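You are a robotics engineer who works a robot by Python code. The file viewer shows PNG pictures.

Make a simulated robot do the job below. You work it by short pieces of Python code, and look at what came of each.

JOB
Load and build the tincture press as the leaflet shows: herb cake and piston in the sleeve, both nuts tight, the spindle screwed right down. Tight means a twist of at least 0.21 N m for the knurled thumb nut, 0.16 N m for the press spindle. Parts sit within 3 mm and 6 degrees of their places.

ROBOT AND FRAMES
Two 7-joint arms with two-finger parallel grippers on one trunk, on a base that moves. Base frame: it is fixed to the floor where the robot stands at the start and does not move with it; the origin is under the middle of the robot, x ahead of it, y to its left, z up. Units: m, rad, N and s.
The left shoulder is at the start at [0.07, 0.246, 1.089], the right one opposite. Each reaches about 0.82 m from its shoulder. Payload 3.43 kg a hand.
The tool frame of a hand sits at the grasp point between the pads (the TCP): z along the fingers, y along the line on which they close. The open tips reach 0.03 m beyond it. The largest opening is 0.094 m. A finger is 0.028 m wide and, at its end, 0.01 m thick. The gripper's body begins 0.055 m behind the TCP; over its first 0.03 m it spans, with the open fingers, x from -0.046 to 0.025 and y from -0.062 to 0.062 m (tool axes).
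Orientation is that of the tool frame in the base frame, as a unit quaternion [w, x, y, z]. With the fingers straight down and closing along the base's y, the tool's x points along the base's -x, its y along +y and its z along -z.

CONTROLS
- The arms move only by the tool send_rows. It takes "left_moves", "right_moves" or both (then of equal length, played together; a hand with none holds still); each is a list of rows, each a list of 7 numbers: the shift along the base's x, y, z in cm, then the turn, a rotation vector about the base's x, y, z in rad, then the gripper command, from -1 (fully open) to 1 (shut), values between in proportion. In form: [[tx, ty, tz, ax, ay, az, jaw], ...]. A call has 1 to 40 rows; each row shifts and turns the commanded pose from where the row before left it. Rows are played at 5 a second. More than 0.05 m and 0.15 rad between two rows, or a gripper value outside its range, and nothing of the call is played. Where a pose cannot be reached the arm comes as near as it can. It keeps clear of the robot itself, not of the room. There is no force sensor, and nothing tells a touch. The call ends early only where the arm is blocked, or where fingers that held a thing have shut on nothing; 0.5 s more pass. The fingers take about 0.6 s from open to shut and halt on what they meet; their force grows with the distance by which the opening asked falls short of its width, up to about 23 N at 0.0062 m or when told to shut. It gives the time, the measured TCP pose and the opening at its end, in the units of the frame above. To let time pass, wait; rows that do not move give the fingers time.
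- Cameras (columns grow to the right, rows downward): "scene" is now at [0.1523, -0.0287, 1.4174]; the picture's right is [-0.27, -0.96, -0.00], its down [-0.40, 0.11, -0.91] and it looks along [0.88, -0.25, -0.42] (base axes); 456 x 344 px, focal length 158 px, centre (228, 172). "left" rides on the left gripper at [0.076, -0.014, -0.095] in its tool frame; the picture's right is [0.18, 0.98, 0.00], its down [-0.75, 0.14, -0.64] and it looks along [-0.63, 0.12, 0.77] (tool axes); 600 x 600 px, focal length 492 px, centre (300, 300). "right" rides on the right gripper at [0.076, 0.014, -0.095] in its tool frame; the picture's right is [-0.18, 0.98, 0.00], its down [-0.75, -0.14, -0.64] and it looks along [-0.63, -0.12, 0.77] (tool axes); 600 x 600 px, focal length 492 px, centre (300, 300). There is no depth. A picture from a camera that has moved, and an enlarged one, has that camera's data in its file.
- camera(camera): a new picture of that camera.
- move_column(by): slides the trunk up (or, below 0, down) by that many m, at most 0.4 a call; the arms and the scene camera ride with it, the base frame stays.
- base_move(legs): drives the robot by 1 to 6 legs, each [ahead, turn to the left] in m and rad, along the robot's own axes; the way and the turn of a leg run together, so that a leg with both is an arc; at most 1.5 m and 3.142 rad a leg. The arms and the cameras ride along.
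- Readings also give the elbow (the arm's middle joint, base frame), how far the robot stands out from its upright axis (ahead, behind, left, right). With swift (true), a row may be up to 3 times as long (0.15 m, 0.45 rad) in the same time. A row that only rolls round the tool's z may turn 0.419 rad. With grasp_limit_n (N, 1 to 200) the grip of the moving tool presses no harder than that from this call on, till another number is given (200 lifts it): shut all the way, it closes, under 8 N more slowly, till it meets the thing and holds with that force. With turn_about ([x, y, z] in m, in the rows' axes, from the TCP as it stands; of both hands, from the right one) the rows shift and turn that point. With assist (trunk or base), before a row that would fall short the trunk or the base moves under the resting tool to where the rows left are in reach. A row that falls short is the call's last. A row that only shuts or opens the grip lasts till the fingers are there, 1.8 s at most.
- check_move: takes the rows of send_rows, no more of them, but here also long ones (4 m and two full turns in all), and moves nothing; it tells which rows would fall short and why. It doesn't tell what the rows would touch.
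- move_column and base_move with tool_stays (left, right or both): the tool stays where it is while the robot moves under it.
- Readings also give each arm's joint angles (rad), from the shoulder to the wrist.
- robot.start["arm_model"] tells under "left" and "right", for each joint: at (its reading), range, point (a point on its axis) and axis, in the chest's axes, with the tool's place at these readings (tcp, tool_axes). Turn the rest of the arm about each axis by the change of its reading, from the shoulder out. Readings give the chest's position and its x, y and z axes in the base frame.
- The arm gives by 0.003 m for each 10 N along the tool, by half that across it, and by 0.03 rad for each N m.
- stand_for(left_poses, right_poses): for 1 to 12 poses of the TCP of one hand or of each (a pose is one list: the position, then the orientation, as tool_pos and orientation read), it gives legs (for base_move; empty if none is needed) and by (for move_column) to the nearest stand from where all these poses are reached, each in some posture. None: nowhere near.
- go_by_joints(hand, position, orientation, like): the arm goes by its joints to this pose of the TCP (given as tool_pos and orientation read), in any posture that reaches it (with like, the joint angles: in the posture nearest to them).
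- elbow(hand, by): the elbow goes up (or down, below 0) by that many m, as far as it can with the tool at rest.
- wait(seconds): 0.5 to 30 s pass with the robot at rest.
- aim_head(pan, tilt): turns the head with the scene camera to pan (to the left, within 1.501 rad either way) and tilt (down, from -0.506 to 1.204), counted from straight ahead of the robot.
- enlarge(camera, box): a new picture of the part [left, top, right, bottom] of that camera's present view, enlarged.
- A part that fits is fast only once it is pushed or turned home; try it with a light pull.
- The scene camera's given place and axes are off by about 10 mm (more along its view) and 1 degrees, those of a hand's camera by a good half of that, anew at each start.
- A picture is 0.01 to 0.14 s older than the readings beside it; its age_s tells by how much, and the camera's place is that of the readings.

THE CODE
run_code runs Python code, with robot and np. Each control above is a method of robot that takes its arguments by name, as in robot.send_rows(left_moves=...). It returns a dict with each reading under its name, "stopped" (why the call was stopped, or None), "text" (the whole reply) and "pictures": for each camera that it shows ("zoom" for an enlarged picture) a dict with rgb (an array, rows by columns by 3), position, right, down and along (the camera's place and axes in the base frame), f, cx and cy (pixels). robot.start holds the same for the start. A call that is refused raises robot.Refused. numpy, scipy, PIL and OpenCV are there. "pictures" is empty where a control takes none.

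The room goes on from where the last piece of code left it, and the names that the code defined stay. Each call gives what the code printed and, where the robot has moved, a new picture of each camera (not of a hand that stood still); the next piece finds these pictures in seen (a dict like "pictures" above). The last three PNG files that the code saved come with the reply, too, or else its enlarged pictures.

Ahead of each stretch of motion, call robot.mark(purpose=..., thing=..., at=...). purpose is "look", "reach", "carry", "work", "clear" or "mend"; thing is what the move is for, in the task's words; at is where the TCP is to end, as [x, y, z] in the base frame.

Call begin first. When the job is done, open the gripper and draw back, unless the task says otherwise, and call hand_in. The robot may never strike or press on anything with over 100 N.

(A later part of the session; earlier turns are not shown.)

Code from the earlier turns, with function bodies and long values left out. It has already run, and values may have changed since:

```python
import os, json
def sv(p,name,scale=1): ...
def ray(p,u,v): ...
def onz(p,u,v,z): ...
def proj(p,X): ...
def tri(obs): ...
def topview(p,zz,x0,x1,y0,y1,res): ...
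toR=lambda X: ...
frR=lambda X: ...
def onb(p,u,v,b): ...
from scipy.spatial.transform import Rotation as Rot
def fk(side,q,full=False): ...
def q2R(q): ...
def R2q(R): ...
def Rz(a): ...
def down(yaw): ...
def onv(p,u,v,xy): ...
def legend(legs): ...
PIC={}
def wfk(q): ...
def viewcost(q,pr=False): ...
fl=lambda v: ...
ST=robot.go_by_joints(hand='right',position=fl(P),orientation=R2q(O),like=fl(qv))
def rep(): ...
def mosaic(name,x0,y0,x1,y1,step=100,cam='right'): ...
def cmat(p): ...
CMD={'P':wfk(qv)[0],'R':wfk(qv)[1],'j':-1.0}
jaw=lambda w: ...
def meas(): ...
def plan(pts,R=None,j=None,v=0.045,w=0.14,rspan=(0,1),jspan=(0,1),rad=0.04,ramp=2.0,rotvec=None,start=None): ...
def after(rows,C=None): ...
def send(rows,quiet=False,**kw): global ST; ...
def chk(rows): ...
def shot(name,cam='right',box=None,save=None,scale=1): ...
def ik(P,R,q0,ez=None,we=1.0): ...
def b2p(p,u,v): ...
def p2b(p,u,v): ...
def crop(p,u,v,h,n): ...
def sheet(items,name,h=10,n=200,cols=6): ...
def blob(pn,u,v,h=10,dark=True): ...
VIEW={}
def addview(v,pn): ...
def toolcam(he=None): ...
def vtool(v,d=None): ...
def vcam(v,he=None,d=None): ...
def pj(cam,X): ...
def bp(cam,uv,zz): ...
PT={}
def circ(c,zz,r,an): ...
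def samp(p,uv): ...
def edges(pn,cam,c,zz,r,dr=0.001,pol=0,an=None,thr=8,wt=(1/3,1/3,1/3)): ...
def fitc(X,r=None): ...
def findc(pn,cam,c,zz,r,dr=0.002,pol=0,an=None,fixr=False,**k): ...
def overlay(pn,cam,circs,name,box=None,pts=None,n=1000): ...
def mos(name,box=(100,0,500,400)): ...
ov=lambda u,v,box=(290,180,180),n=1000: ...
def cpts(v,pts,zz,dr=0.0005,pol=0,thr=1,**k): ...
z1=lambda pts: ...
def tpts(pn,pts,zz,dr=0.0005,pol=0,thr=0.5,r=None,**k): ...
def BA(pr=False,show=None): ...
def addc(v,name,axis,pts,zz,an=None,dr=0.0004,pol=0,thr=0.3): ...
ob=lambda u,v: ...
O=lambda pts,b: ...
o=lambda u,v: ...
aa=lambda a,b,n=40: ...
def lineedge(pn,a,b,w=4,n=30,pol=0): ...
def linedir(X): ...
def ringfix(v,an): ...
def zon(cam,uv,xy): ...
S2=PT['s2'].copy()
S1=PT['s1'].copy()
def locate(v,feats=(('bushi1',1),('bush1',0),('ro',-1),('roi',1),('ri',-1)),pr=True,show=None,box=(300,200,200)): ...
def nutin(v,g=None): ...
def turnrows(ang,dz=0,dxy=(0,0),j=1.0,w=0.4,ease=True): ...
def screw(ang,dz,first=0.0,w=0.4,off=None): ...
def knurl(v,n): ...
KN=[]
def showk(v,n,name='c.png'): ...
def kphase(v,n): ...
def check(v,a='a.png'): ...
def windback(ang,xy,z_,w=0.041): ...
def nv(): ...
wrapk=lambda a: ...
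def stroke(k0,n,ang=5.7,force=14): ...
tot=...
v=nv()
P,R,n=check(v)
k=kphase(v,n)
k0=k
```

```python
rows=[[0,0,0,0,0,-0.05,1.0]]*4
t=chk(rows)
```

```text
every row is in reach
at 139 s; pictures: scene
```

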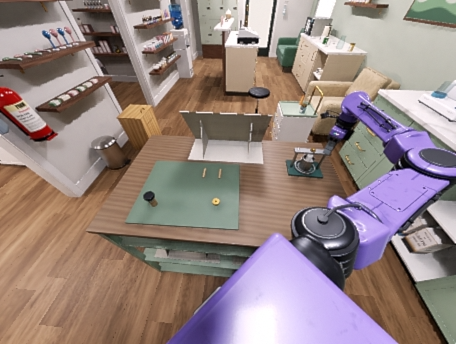

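```python
send([[0,0,0,0,0,-0.045,1.0]]*3)
v=nv();P,R,n=check(v);k=kphase(v,n);print('slip',wrapk(k-k0));k0=k
print('lag',Rot.from_matrix(vtool(v)[1]@CMD['R'].T).as_rotvec(),ST['right_elbow'])
os.remove('a.png')
```

```text
t 139.8 stop None pos [0.8173, -0.5138, 1.0494] yaw -2.839 z [ 0.0023 -0.0017 -1.    ] open 0.0283 q [0.995, 1.957, 1.925, 1.18, -0.754, -1.78, 3.004] chest [0.3284, 0.1295, 1.2084]
3 rows; meas-cmd mm [ 0.9441 -0.851  -1.8303] rot [-0.0017 -0.0023  0.0064]
r46 true [ 0.8178 -0.5128  1.0501] true-cmd [ 1.44  0.15 -1.17] d [ 0.5  1.   0.7 -0.  -0.9 -0. ] sd [0.13 0.09 0.13] [('bushi1', 116), ('bush1', 117), ('ro', 25), ('roi', 27), ('ri', 32)] inl 307
nut in tool [-0.68 -0.   19.2 ] e 0.042 53 top [ 0.8172 -0.513   1.0309]
knurl -0.069
slip -0.05700000000000001
lag [-0.0017 -0.0029  0.0069] [0.5193, -0.3585, 1.2649]
at 140 s; pictures: scene, right, c.png
```

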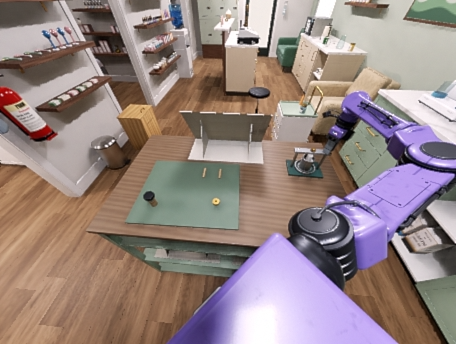

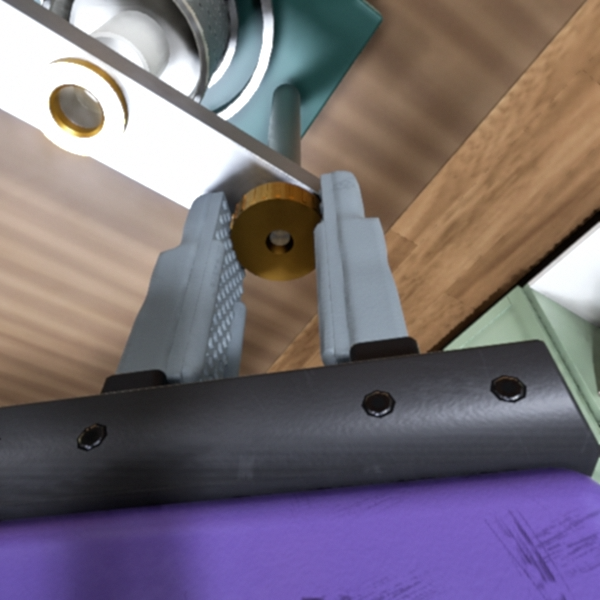

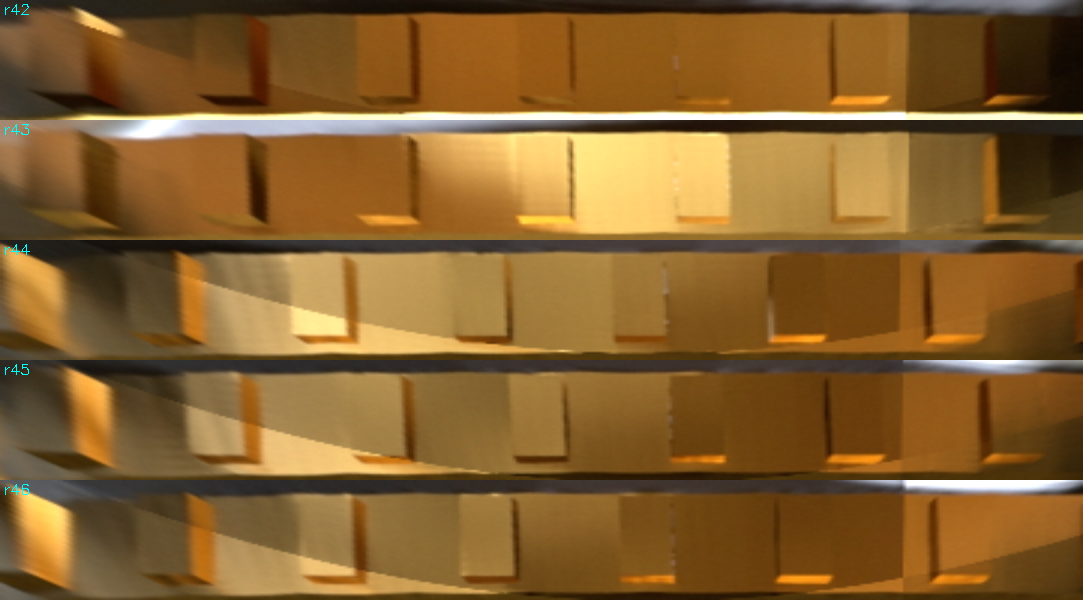

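```python
R1=vtool(v)[1]
send([[0,0,0,0,0,0,jaw(0.043)]])
v=nv();P,R,n=check(v);k=kphase(v,n)
print('spring',Rot.from_matrix(vtool(v)[1]@R1.T).as_rotvec())
os.remove('a.png')
```

```text
t 140.4 stop None pos [0.8167, -0.5117, 1.0493] yaw -2.848 z [ 0.0026 -0.0037 -1.    ] open 0.0426 q [0.993, 1.96, 1.923, 1.187, -0.754, -1.777, 3.014] chest [0.3285, 0.1298, 1.2084]
1 rows; meas-cmd mm [ 0.3441  1.249  -1.9303] rot [-0.0037 -0.0026 -0.0035]
r47 true [ 0.8176 -0.5114  1.0496] true-cmd [ 1.23  1.51 -1.59] d [ 0.9  0.3  0.3 -0.2 -0.7 -0.2] sd [0.13 0.09 0.13] [('bushi1', 116), ('bush1', 116), ('ro', 28), ('roi', 24), ('ri', 33)] inl 305
nut in tool [-0.88  1.38 18.78] e 0.031 52 top [ 0.8172 -0.513   1.0309]
knurl -0.092
spring [-0.0005 -0.0006 -0.0103]
at 140 s; pictures: scene, right, c.png
```

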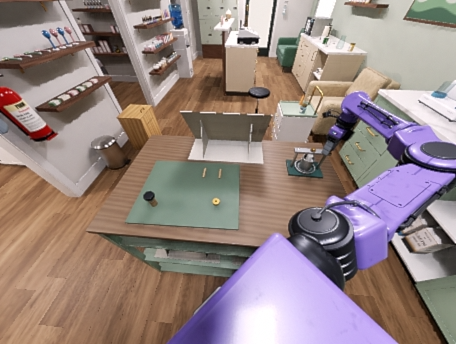

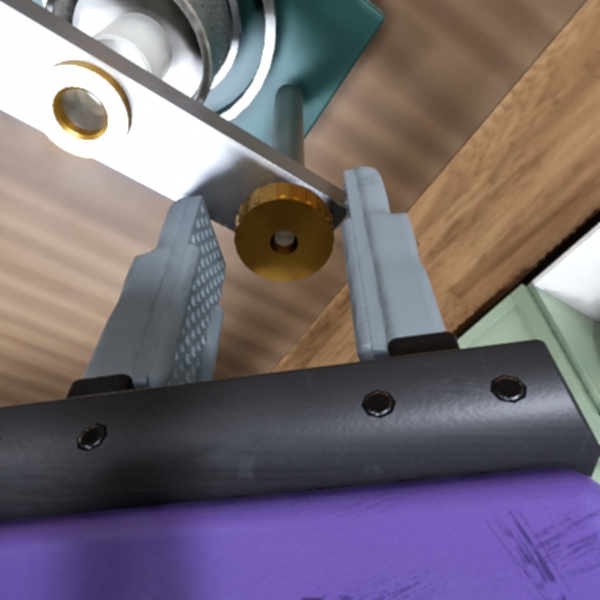

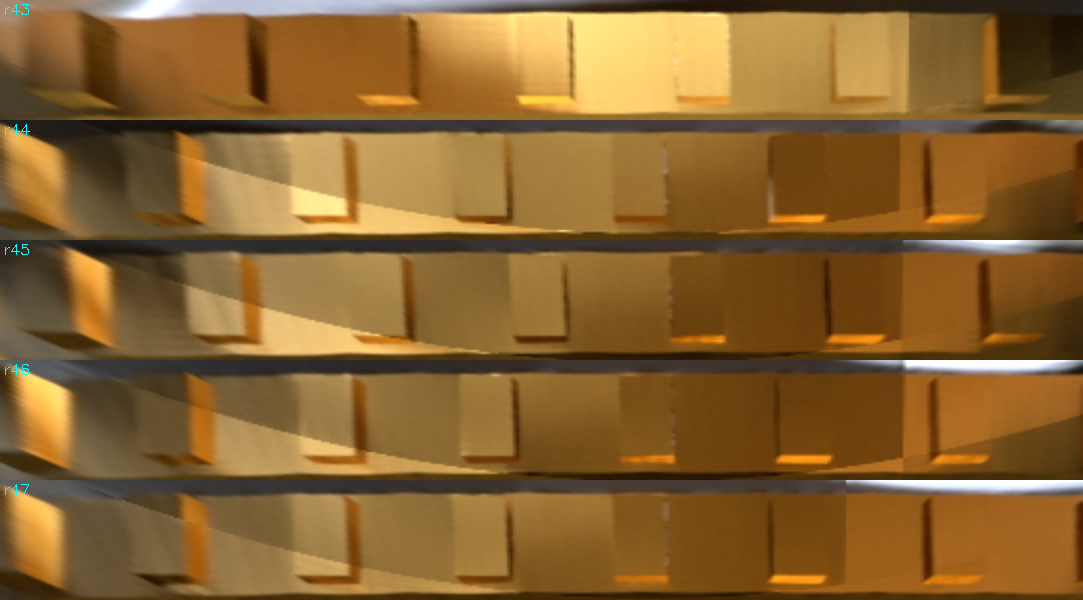

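```python
p=PIC['s7'];off=np.array([373,274])/2-proj(p,S1);print('scene offset px',off)
for uv_ in [(330,160),(345,200),(392,128),(365,230),(395,125)]:
    o_,d_=ray(p,*(np.array(uv_)/2-off));o_=p['tR'].T@(o_-p['tp']);d_=p['tR'].T@d_
    out=[]
    for s_ in [-0.02,0,0.02]:
        nn=np.array([-0.183,0.983,0]);X=o_+d_*(s_-o_@nn)/(d_@nn);out.append((round(float(np.hypot(*X[:2])),3),round(float(X[2]),3)))
    print(uv_,out)
print('leaflet corner from S1',np.linalg.norm(PT['ltr2'][:2]-S1[:2]),PT['ltr2'])
N1=PT['n1'][:2]
robot.mark(purpose='reach',thing='second knurled thumb nut',at=fl(np.r_[N1,0.928]))
y0=float(np.arctan2(-CMD['R'][1,0],-CMD['R'][0,0]))
rows=plan([CMD['P']+[0,0,0.06],frR([0.80,0.15,1.09]),np.r_[N1,1.04],np.r_[N1,0.958]],down(0.8),j=jaw(0.046),rspan=(0.05,0.95),w=0.24,rad=[0.03,0.12,0.06],rotvec=[0,0,0.8-y0])
if 'every row' in chk(rows):
    try: send(rows)
    except robot.Refused as ex:
        print('refused',ex)
        send(plan([CMD['P']+[0,0,0.06],frR([0.80,0.15,1.09]),np.r_[N1,1.04],np.r_[N1,0.958]],down(0.5),j=jaw(0.046),rspan=(0.05,0.97),w=0.148,rad=[0.03,0.12,0.06],rotvec=[0,0,0.5-y0]))
v=nv();mos(v,(100,0,500,300));c=vcam(v)
x,uv,e=findc(v+'m',c,N1,0.9078,0.0043,0.003,1,thr=2);print(x)
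x,uv,e=findc(v+'m',c,x[:2],0.9078,0.0151,0.0006,0,thr=1);print(x,e)
overlay(v+'m',c,[],'a.png',box=(290,150,100),pts=uv)
```

```text
scene offset px [-24.3981   7.7986]
(330, 160) [(0.124, -0.137), (0.108, -0.121), (0.097, -0.106)]
(345, 200) [(0.113, -0.119), (0.097, -0.103), (0.085, -0.087)]
(392, 128) [(0.107, -0.148), (0.09, -0.133), (0.078, -0.118)]
(365, 230) [(0.101, -0.106), (0.084, -0.089), (0.072, -0.072)]
(395, 125) [(0.106, -0.149), (0.09, -0.134), (0.078, -0.12)]
leaflet corner from S1 0.15421189608203717 [ 0.9939 -0.2942  1.147 ]
every row is in reach
refused row 3 steps farther than a row can; nothing moved
t 146.3 stop None pos [0.8059, 0.0406, 0.957] yaw 0.493 z [ 0.0005 -0.0019 -1.    ] open 0.0457 q [0.946, 1.162, 2.056, 2.152, -1.171, -1.979, 1.442] chest [0.3286, 0.13, 1.2085]
27 rows; meas-cmd mm [-0.1094  0.4552 -1.    ] rot [-0.0019 -0.0005 -0.0071]
[0.8056 0.0396 0.0043]
[0.8056 0.0396 0.015 ] 0.04564988805815837
at 146 s; pictures: scene, right, a.png
```

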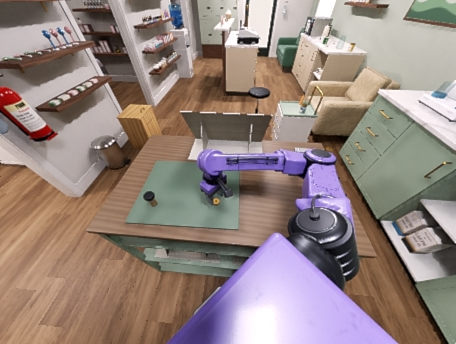

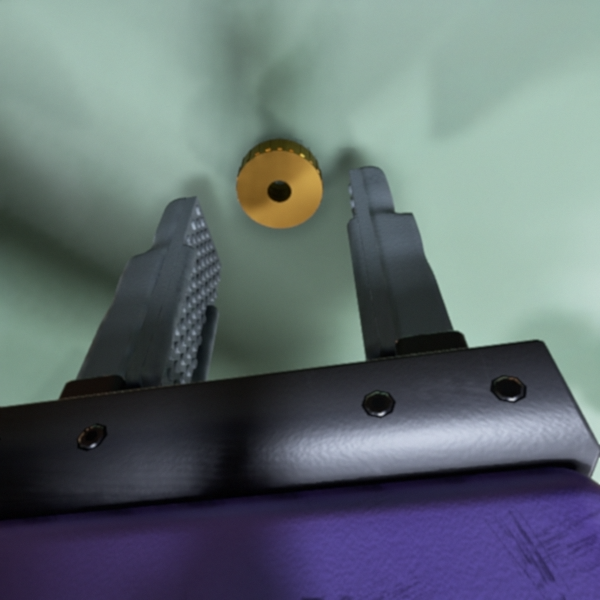

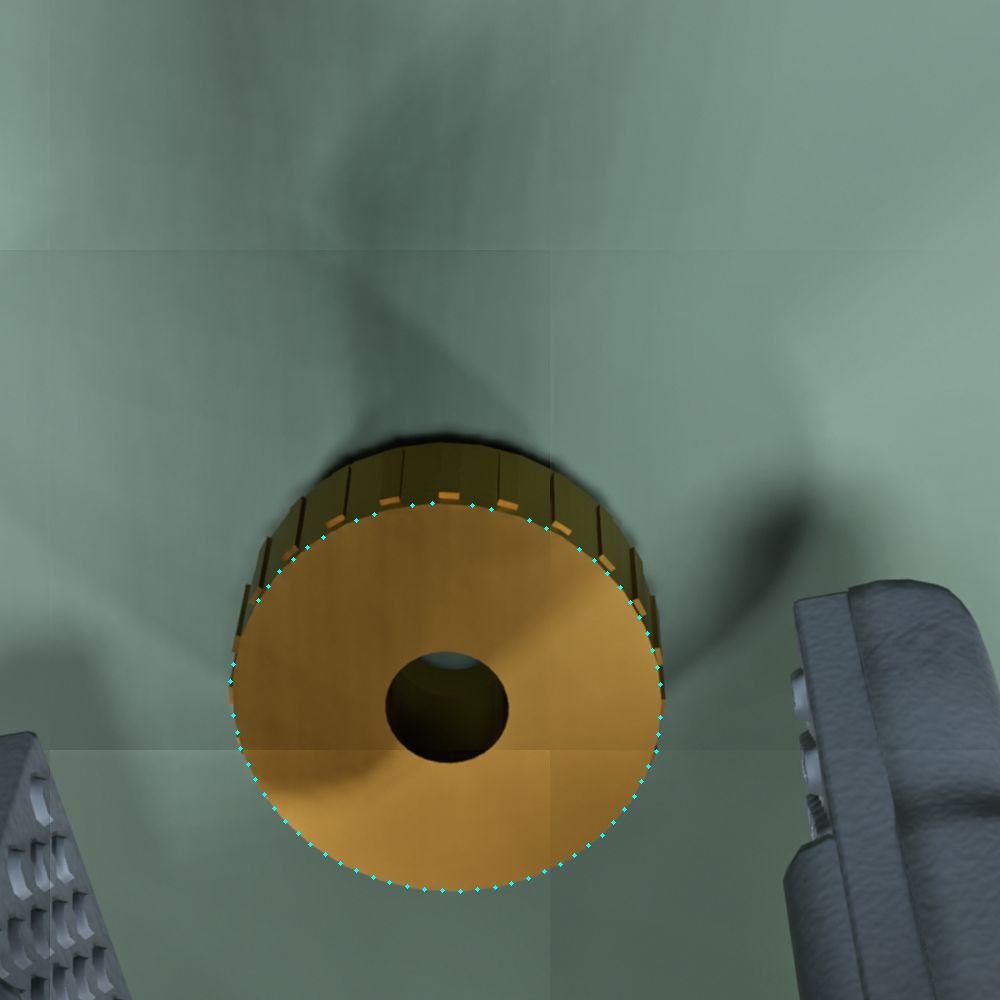

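```python
P,R=vtool(v);G=np.r_[x[:2],0.9275]
tg=0.5*(CMD['P']+G-P)+0.5*G
send(plan([tg],j=jaw(0.042),v=0.02))
v=nv();mos(v,(200,100,400,300));NT=np.array([0,0,0.0198]);n=nutin(v)
if np.hypot(*n[:2])<0.0018 and abs(n[2]-0.0198)<0.002:
    send([[0,0,0,0,0,0,1.0]])
    robot.mark(purpose='carry',thing='second knurled thumb nut',at=fl(np.r_[S1[:2],1.057]))
    rows=plan([CMD['P']+[0,0,0.13],frR([0.84,0.10,1.135]),np.r_[S1[:2],1.135],np.r_[S1[:2],1.10]],down(3.4),rspan=(0.04,0.97),w=0.148,rad=[0.07,0.08,0.025],ramp=2,rotvec=[0,0,2.9])
    if 'every row' in chk(rows+[[0,0,-4.5,0,0,0,1]]+[[0,0,0,0,0,-1.4,1]]*4):
        send(rows)
        v=nv();mos(v,(0,0,600,400));P,R=locate(v,show='b.png',box=(300,200,300));NT=nutin(v)
        overlay(v+'m',vcam(v),[(S1,S1[2],0.0031)],'a.png',box=(290,200,100))
```

```text
t 147.5 stop None pos [0.806, 0.0398, 0.9269] yaw 0.493 z [-0.0019 -0.0005 -1.    ] open 0.0426 q [0.85, 1.145, 2.073, 2.126, -1.276, -1.918, 1.393] chest [0.3285, 0.1298, 1.2085]
4 rows; meas-cmd mm [ 0.3219  0.3993 -1.1   ] rot [-0.0005  0.0019 -0.0071]
nut in tool [-0.46 -0.   19.93] e 0.026 51 top [0.8064 0.04   0.907 ]
t 148.3 stop None pos [0.806, 0.0398, 0.9267] yaw 0.493 z [-0.0019 -0.0005 -1.    ] open 0.0285 q [0.85, 1.145, 2.073, 2.126, -1.276, -1.916, 1.393] chest [0.3285, 0.1299, 1.2085]
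1 rows; meas-cmd mm [ 0.3219  0.3993 -1.3   ] rot [-0.0005  0.0019 -0.0071]
every row is in reach
t 153.6 stop None pos [0.8759, -0.3964, 1.1011] yaw -2.889 z [ 0.0037  0.0025 -1.    ] open 0.0285 q [1.73, 1.78, 1.682, 1.407, -0.803, -2.306, -2.574] chest [0.3287, 0.1296, 1.2089]
24 rows; meas-cmd mm [-0.8124 -1.9038  1.1   ] rot [ 0.0025 -0.0037 -0.0057]
r50 true [ 0.8774 -0.3947  1.1006] true-cmd [ 0.66 -0.21  0.57] d [ 1.5  1.7 -0.5 -3.5  2.   0.1] sd [0.23 0.12 0.19] [('bushi1', 56), ('bush1', 112), ('ro', 62), ('roi', 59), ('ri', 59)] inl 342
nut in tool [-0.44 -0.02 19.71] e 0.025 51 top [ 0.877  -0.3948  1.0809]
at 154 s; pictures: scene, right, b.png, a.png
```

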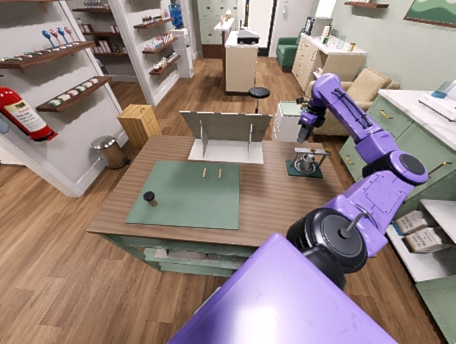

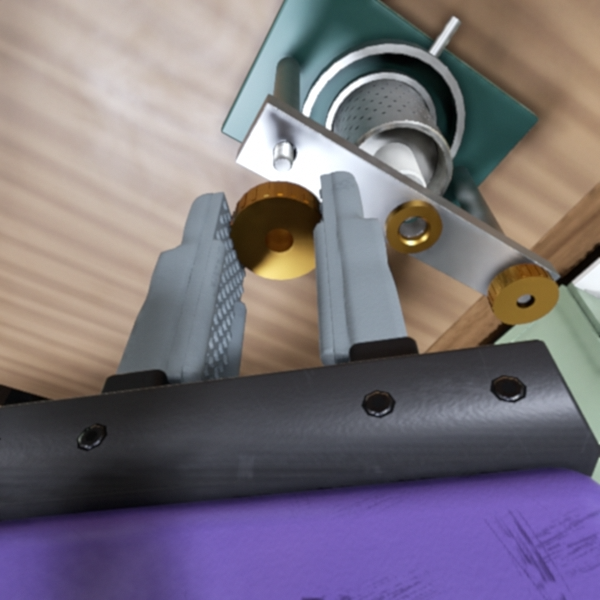

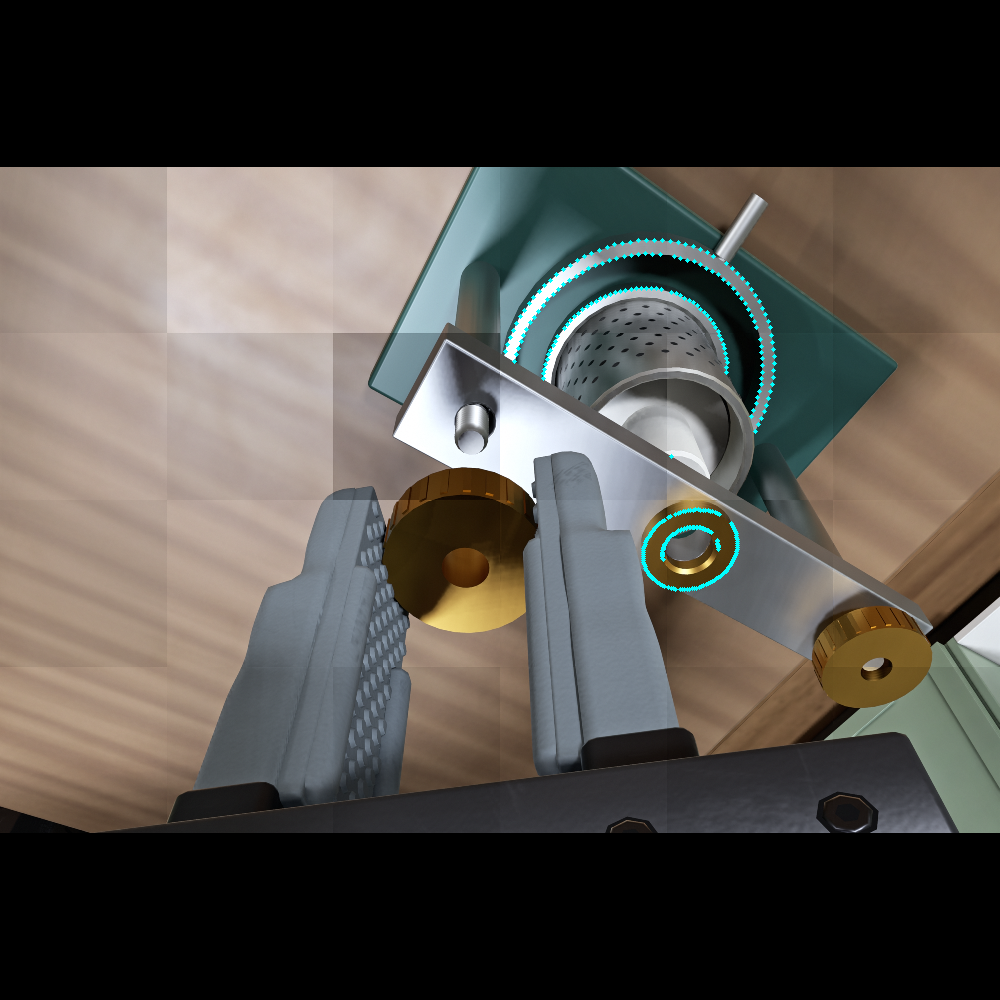

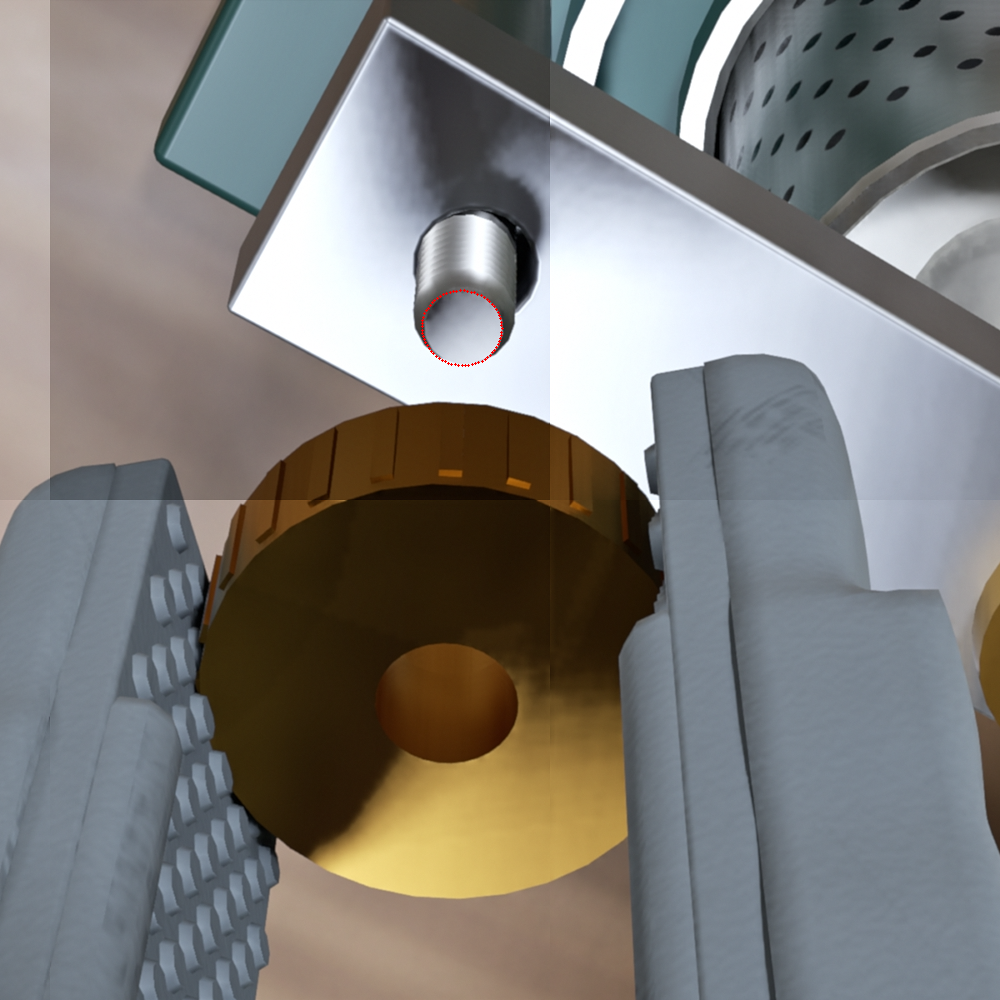

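```python
top=P+R@NT
send(plan([np.r_[CMD['P'][:2]+(S1[:2]-top[:2])*0.5,1.0278+0.0148+NT[2]+0.002]],down(3.55),v=0.018))
v=nv();mos(v,(200,0,600,400));P,R=locate(v);NT=nutin(v);top=P+R@NT;d=S1[:2]-top[:2];print('d',d)
if np.linalg.norm(d)<0.002:
    d*=0.7
    send(plan([CMD['P']+np.r_[d,-0.001],np.r_[CMD['P'][:2]+d,1.0348+NT[2]]],v=0.003,rad=0.0005,ramp=1))
    v=nv();P,R,n=check(v);k0=kphase(v,n)
    shot('s52',cam='scene',box=[280,112,356,169],save='b.png',scale=2)
```

```text
t 154.9 stop None pos [0.8771, -0.3941, 1.0635] yaw -2.739 z [-0.0008  0.0039 -1.    ] open 0.0285 q [1.744, 1.805, 1.569, 1.435, -0.885, -2.149, -2.813] chest [0.3285, 0.1297, 1.2089]
4 rows; meas-cmd mm [ 0.522   0.247  -0.8098] rot [ 0.0039  0.0008 -0.0058]
r51 true [ 0.8773 -0.3927  1.0636] true-cmd [ 0.71  1.69 -0.73] d [ 0.2  1.4  0.1 -3.4 -0.  -0.1] sd [0.21 0.14 0.13] [('bushi1', 52), ('bush1', 75), ('ro', 55), ('roi', 60), ('ri', 57)] inl 292
nut in tool [-0.46 -0.02 19.73] e 0.025 51 top [ 0.8768 -0.3928  1.0438]
d [-0.0001 -0.0017]
t 156.2 stop None pos [0.8757, -0.3954, 1.0554] yaw -2.739 z [-0.0008  0.0039 -1.    ] open 0.0285 q [1.742, 1.81, 1.546, 1.431, -0.904, -2.112, -2.841] chest [0.3281, 0.1302, 1.2098]
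5 rows; meas-cmd mm [-0.7858  0.1281  0.8709] rot [ 0.0039  0.0008 -0.0058]
r52 true [ 0.8767 -0.3947  1.0549] true-cmd [0.23 0.82 0.34] d [ 1.   0.7 -0.5 -2.2  0.4  0.1] sd [0.2  0.14 0.12] [('bushi1', 40), ('bush1', 71), ('ro', 56), ('roi', 60), ('ri', 59)] inl 276
nut in tool [-0.5  -0.03 19.81] e 0.027 49 top [ 0.8762 -0.3948  1.0351]
knurl -0.042
at 156 s; pictures: scene, right, a.png, c.png, b.png
```

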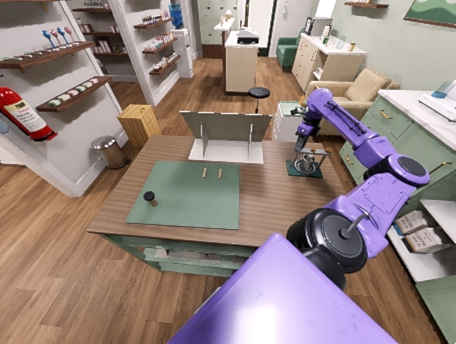

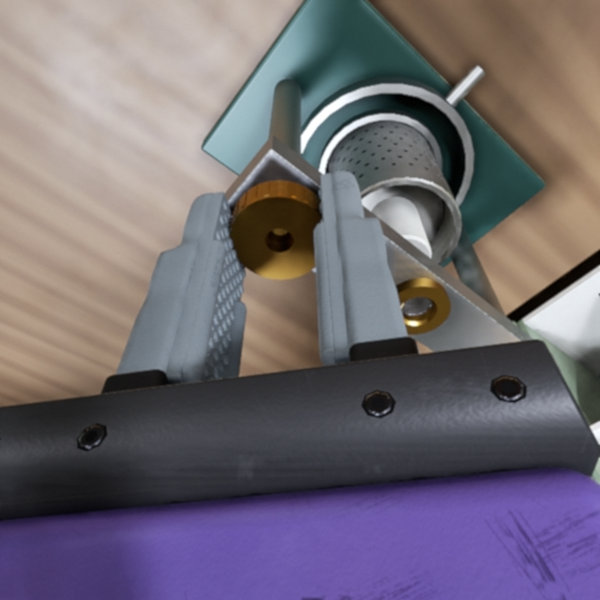

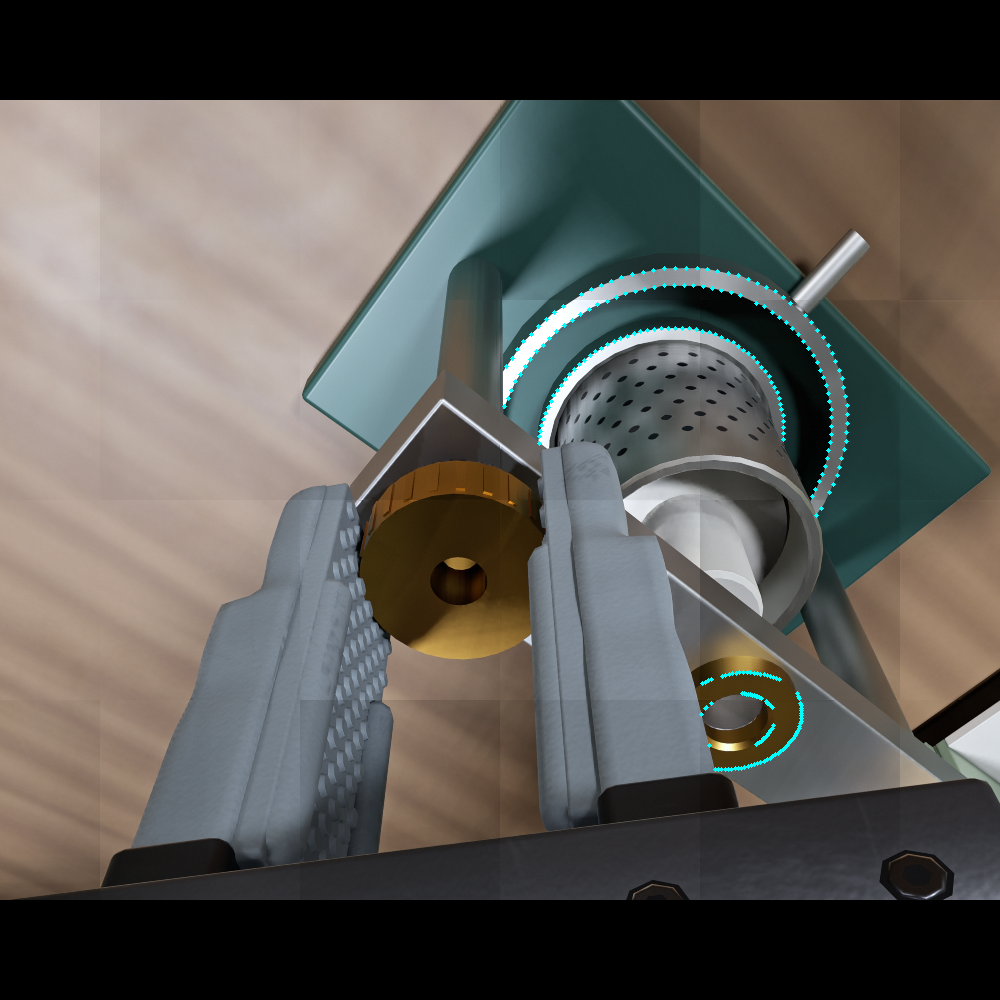

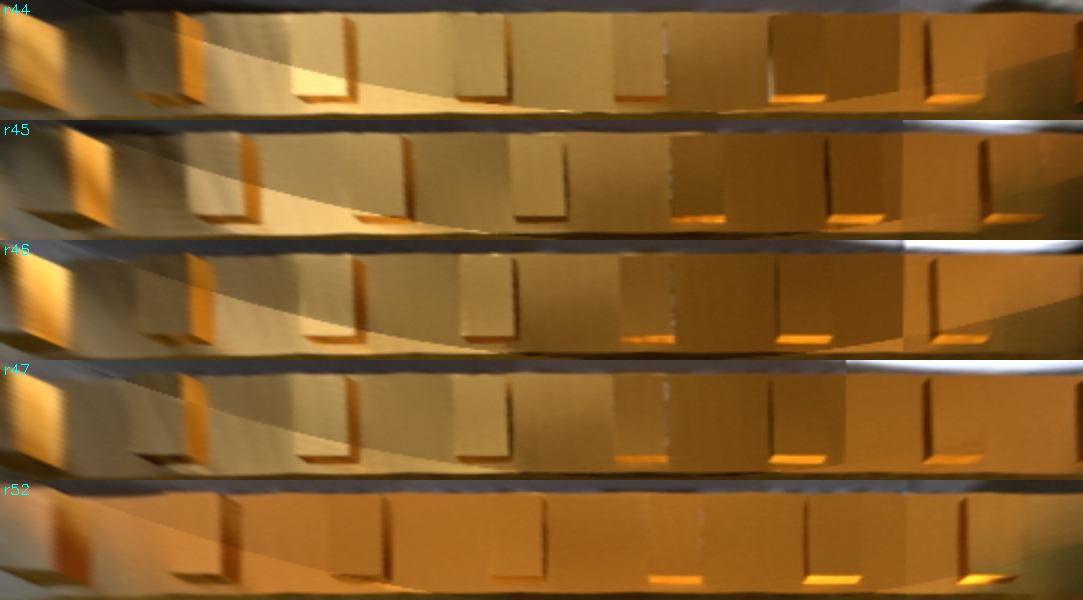

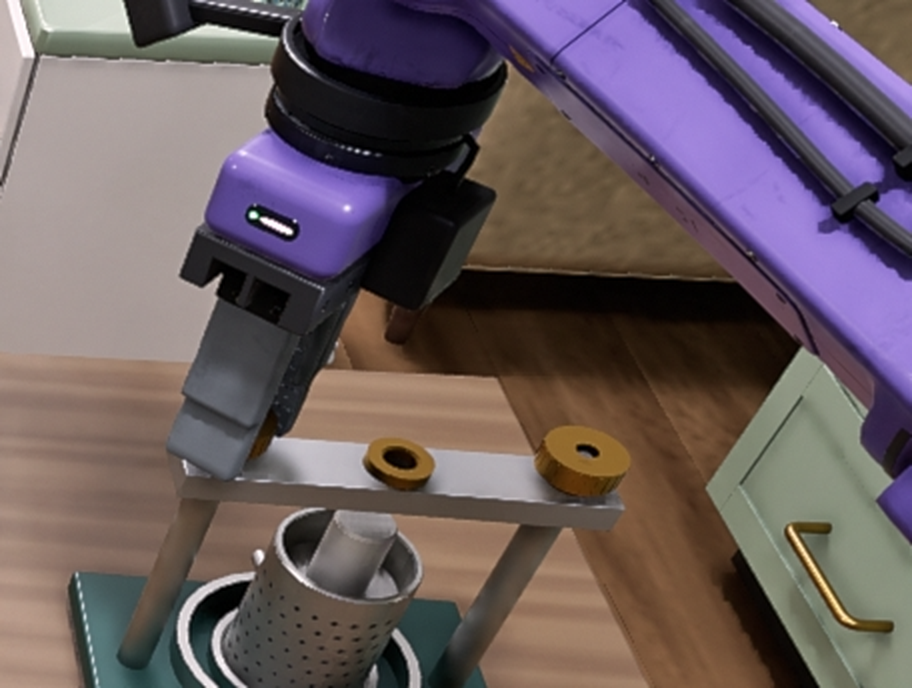

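```python
robot.mark(purpose='work',thing='second knurled thumb nut',at=fl(np.r_[S1[:2],1.0505]))
A=5.85
for i in range(3):
    rows=screw(-A,-0.00125*A/2/np.pi,first=-0.0008 if i==0 else 0,off=[n[0]*0.5,0])
    if 'every row' not in chk(rows):break
    send(rows)
    v=nv();P,R,n=check(v);sl=wrapk(kphase(v,n)-k0);print('slip',sl)
    if abs(sl)>0.03 or ST['stopped']:break
    windback(A,S1[:2]+[-0.0005,-0.0005],(P+R@n)[2]+0.0202)
    if ST['stopped']:break
    send([[0,0,0,0,0,0,1.0]],quiet=True)
    v=nv();P,R,n=check(v);k0=kphase(v,n)
shot('s58',cam='scene',box=[280,112,356,169],save='b.png',scale=2)
```

```text
every row is in reach
t 159.9 stop None pos [0.8766, -0.3943, 1.0537] yaw -2.307 z [ 0.001   0.0026 -1.    ] open 0.0285 q [1.077, 1.848, 2.016, 1.433, -0.831, -1.888, 2.887] chest [0.3277, 0.1313, 1.2088]
16 rows; meas-cmd mm [0.177  1.141  1.1348] rot [ 0.0026 -0.001  -0.0074]
r53 true [ 0.8768 -0.395   1.0537] true-cmd [0.41 0.4  1.14] d [ 0.2 -0.7  0.  -0.3 -0.1  0.1] sd [0.3  0.28 0.54] [('ro', 50), ('roi', 50), ('ri', 43)] inl 143
nut in tool [-0.43 -0.03 19.72] e 0.037 52 top [ 0.8765 -0.3953  1.034 ]
knurl -0.032
slip 0.010000000000000009
t 164.1 stop None pos [0.877, -0.3951, 1.0533] yaw -2.735 z [-0.0039 -0.0008 -1.    ] open 0.0407 q [1.766, 1.808, 1.525, 1.431, -0.913, -2.115, -2.843] chest [0.3279, 0.1309, 1.2093]
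17 rows; meas-cmd mm [ 0.7876 -0.1038 -0.8828] rot [-0.0008  0.0039 -0.0015]
r54 true [ 0.8773 -0.3946  1.0529] true-cmd [ 1.07  0.44 -1.26] d [ 0.3  1.6  0.1 -2.8 -0.4 -0.1] sd [0.2  0.14 0.12] [('bushi1', 42), ('bush1', 71), ('ro', 56), ('roi', 59), ('ri', 62)] inl 276
nut in tool [-1.05 -0.06 19.16] e 0.032 49 top [ 0.8762 -0.395   1.0338]
knurl 0.045
every row is in reach
t 168.3 stop None pos [0.8776, -0.3946, 1.0525] yaw -2.306 z [ 0.001   0.0026 -1.    ] open 0.0287 q [1.108, 1.841, 1.988, 1.433, -0.841, -1.894, 2.889] chest [0.3269, 0.1303, 1.2091]
16 rows; meas-cmd mm [ 1.52    0.2128 -0.519 ] rot [ 0.0026 -0.001  -0.0056]
r55 true [ 0.8774 -0.3949  1.0523] true-cmd [ 1.35 -0.04 -0.75] d [-0.2 -0.3 -0.2  0.1  0.  -0. ] sd [0.3  0.28 0.54] [('ro', 50), ('roi', 50), ('ri', 43)] inl 139
nut in tool [-1.07 -0.07 19.22] e 0.031 51 top [ 0.8766 -0.3956  1.0331]
knurl 0.055
slip 0.010000000000000009
t 172.6 stop None pos [0.8776, -0.3946, 1.052] yaw -2.735 z [-0.0035 -0.0028 -1.    ] open 0.0406 q [1.738, 1.812, 1.539, 1.436, -0.916, -2.093, -2.852] chest [0.3278, 0.1313, 1.2098]
17 rows; meas-cmd mm [ 1.3876  0.3962 -1.2506] rot [-0.0028  0.0035 -0.0015]
r56 true [ 0.8771 -0.3946  1.0516] true-cmd [ 0.86  0.43 -1.68] d [-0.2  0.2 -0.6 -2.5 -0.5 -0.1] sd [0.2  0.14 0.12] [('bushi1', 45), ('bush1', 66), ('ro', 55), ('roi', 59), ('ri', 60)] inl 278
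nut in tool [-0.64 -0.04 18.8 ] e 0.032 54 top [ 0.8764 -0.3948  1.0328]
knurl -0.119
every row is in reach
t 176.8 stop None pos [0.8778, -0.3949, 1.0496] yaw -2.310 z [ 0.0002  0.0045 -1.    ] open 0.0283 q [1.072, 1.847, 2.011, 1.433, -0.833, -1.876, 2.883] chest [0.3285, 0.1299, 1.2079]
16 rows; meas-cmd mm [ 1.6677 -0.0148 -2.4868] rot [ 0.0045 -0.0002 -0.01  ]
r57 true [ 0.8778 -0.3943  1.05  ] true-cmd [ 1.62  0.55 -2.04] d [-0.   0.6  0.4 -0.6  0.1 -0.1] sd [0.29 0.27 0.26] [('bushi1', 9), ('ro', 49), ('roi', 49), ('ri', 44)] inl 145
nut in tool [-1.32 -1.07 20.68] e 0.263 51 top [ 0.8761 -0.3945  1.0294]
knurl -0.067
slip 0.05199999999999999
at 177 s; pictures: scene, right, a.png, c.png, b.png
```

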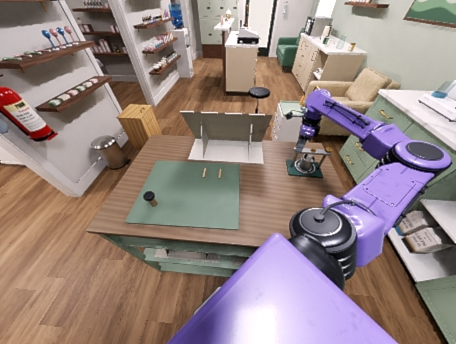

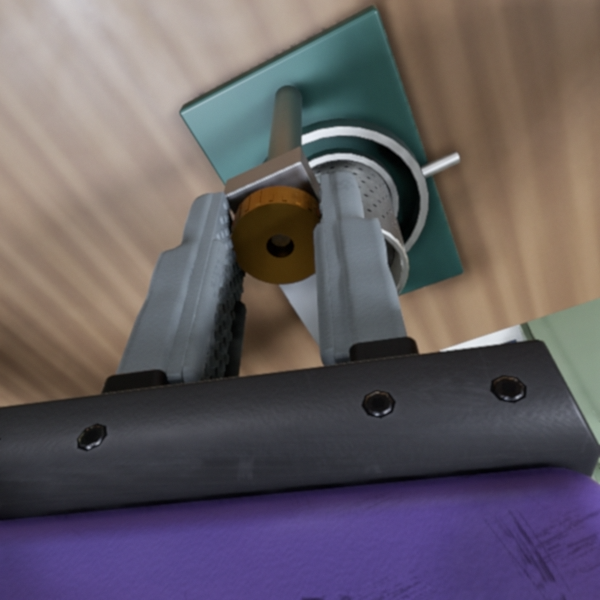

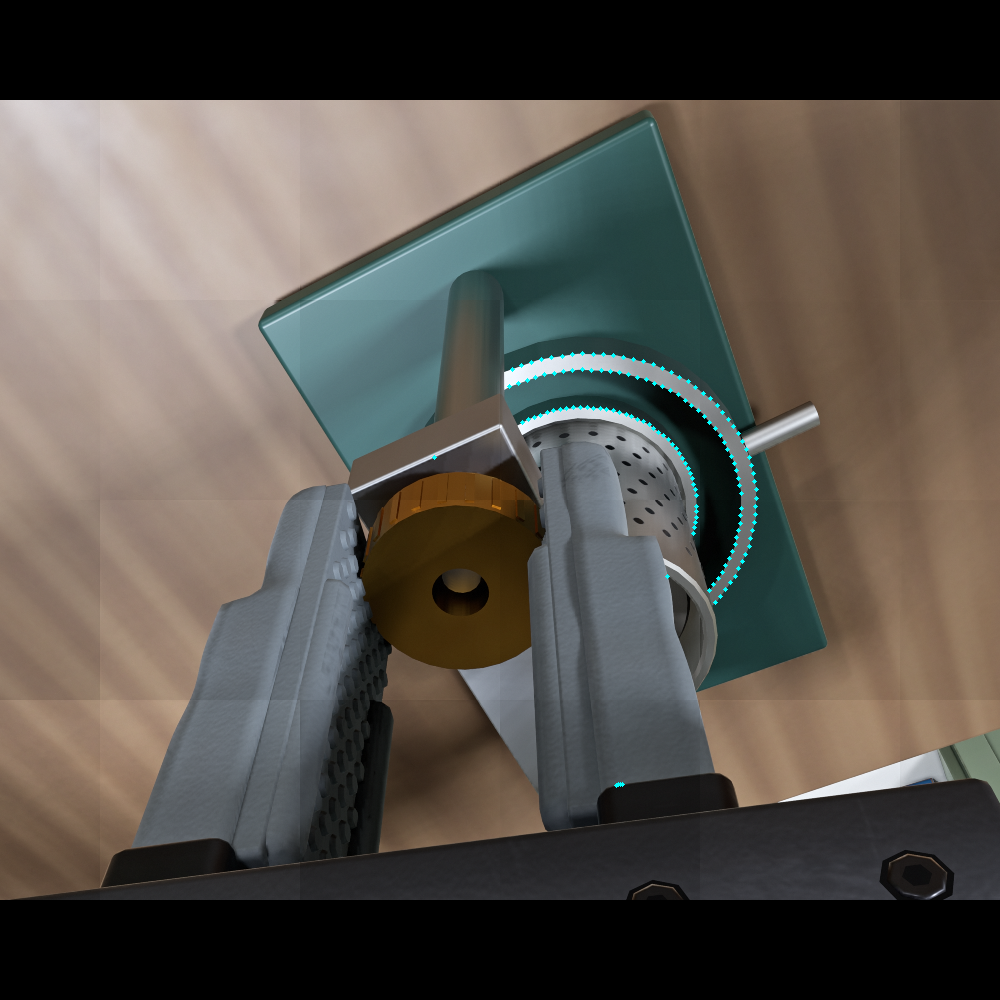

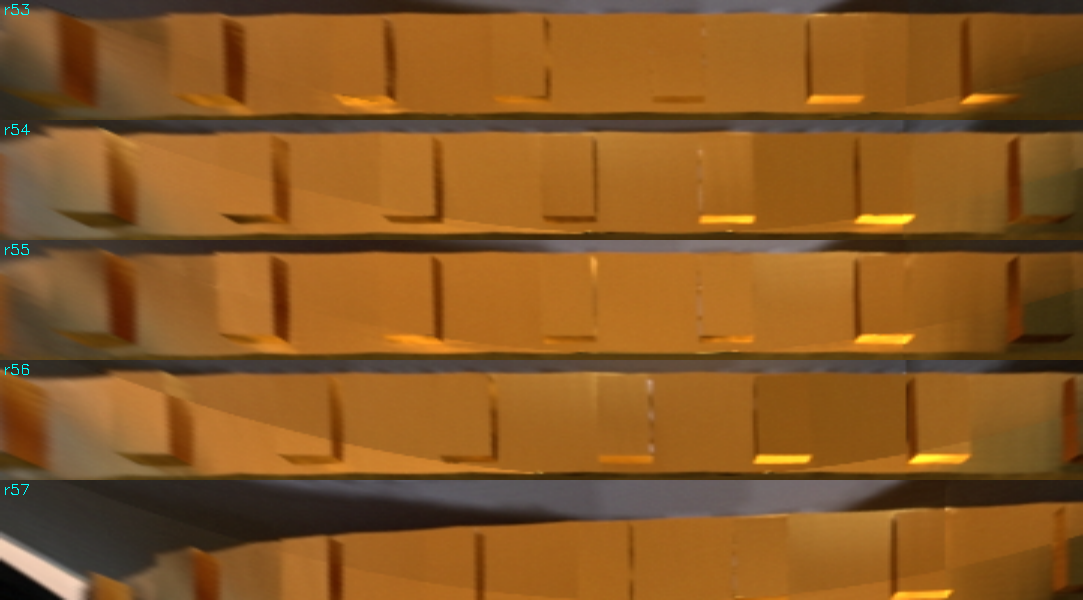

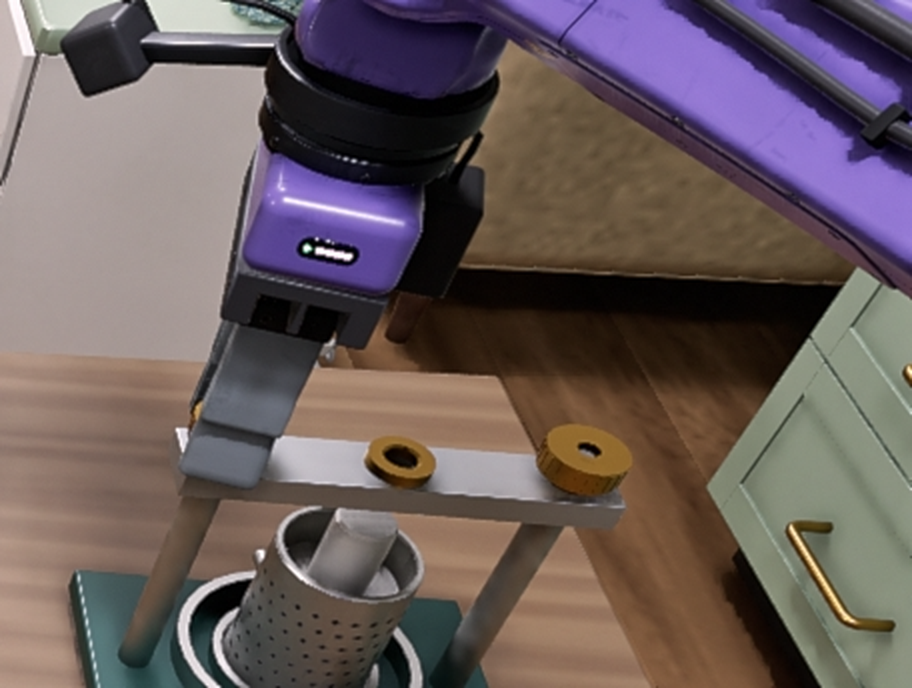

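```python
def nutin(v,g=None):
    pn=VIEW[v]['pn'];tc=vcam('tool');best=None
    for dx in [-0.004,-0.003,-0.002,-0.001,0,0.001,0.002]:
        try:
            g=np.array([dx,0,0.0195])
            x,uv,e=findc(pn,tc,g[:2],g[2],0.0044,0.0015,0,thr=0.2)
            x,uv,e=findc(pn,tc,x[:2],g[2],0.0151,0.0006,0,thr=0.2,an=np.r_[np.linspace(-.8,.8,24),np.linspace(2.5,4.3,30)])
            if best is None or e<best[2]:best=(x,uv,e)
        except Exception: pass
    x,uv,e=best
    zz=(g[2]-tc[0][2])*0.0151/x[2]+tc[0][2];x,_=fitc(bp(tc,uv,zz))
    n=np.r_[x[:2],zz];P,R=vtool(v);print('nut in tool',np.round(n*1000,2),'e %.3f'%e,len(uv),'top',P+R@n);return n
n=nutin(v);KN.pop();showk(v,n);sl=wrapk(kphase(v,n)-k0);print(sl)
if abs(sl)<0.03 and (P+R@n)[2]>1.0311:
    windback(5.9,S1[:2]+[-0.0008,-0.0005],1.0317+0.0213)
    send([[0,0,0,0,0,0,1.0]],quiet=True)
    v=nv();P,R,n=check(v);k0=kphase(v,n)
    send(screw(-4.9,-0.001,off=[n[0]*0.5,0]))
    v=nv();P,R,n=check(v);k=kphase(v,n);print('slip',wrapk(k-k0));k0=k
    print('lag',Rot.from_matrix(vtool(v)[1]@CMD['R'].T).as_rotvec())
```

```text
nut in tool [-1.78 -0.01 18.68] e 0.024 51 top [ 0.8766 -0.3956  1.0314]
-0.1037993877991494
at 177 s; pictures: c.png
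```

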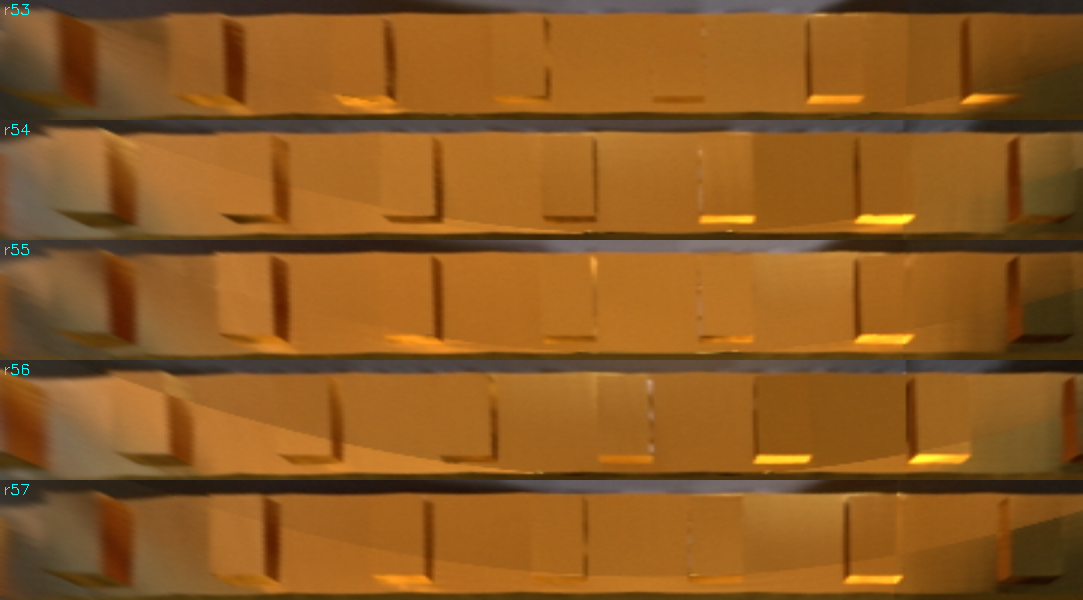

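```python
windback(5.89,S1[:2]+[-0.0010,-0.0006],1.0316+0.0215)
send([[0,0,0,0,0,0,1.0]],quiet=True);print(ST['right_opening'])
v=nv();P,R,n=check(v);k0=kphase(v,n)
send(screw(-5.0,-0.001,off=[n[0]*0.5,0]))
v=nv();P,R,n=check(v);k=kphase(v,n);print('slip',wrapk(k-k0));k0=k
print('lag',Rot.from_matrix(vtool(v)[1]@CMD['R'].T).as_rotvec())
os.remove('a.png')
```

```text
t 181.1 stop None pos [0.8766, -0.3937, 1.0528] yaw -2.696 z [ 0.0004 -0.002  -1.    ] open 0.0404 q [1.761, 1.812, 1.524, 1.442, -0.916, -2.103, -2.882] chest [0.3289, 0.1293, 1.2089]
17 rows; meas-cmd mm [ 0.8876  1.3962 -0.3   ] rot [-0.002  -0.0004 -0.0026]
0.0289
r58 true [ 0.8773 -0.3944  1.0521] true-cmd [ 1.61  0.72 -1.04] d [-0.4  0.6  0.6 -1.9 -0.6 -0.2] sd [0.2  0.15 0.13] [('bushi1', 42), ('bush1', 58), ('ro', 54), ('roi', 58), ('ri', 61)] inl 263
nut in tool [-1.18  0.   20.44] e 0.030 52 top [ 0.8763 -0.395   1.0316]
knurl -0.095
t 185.0 stop None pos [0.8762, -0.3939, 1.0514] yaw -1.421 z [ 0.0002 -0.0028 -1.    ] open 0.0282 q [1.197, 1.833, 1.923, 1.438, -0.857, -1.918, 2.021] chest [0.3277, 0.1306, 1.2104]
14 rows; meas-cmd mm [ 1.1163  0.8683 -0.7   ] rot [-0.0028 -0.0002 -0.0107]
r59 true [ 0.8767 -0.3936  1.051 ] true-cmd [ 1.58  1.21 -1.11] d [ 0.5  0.3 -0.4  1.2 -0.6  0.1] sd [0.23 0.27 0.25] [('bushi1', 7), ('bush1', 9), ('ro', 54), ('roi', 50), ('ri', 41)] inl 145
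nut in tool [-2.09 -0.02 20.23] e 0.024 48 top [ 0.8769 -0.3956  1.0308]
knurl 0.041
slip -0.12579938779914943
lag [-0.0005  0.0004 -0.009 ]
at 185 s; pictures: scene, right, c.png
```

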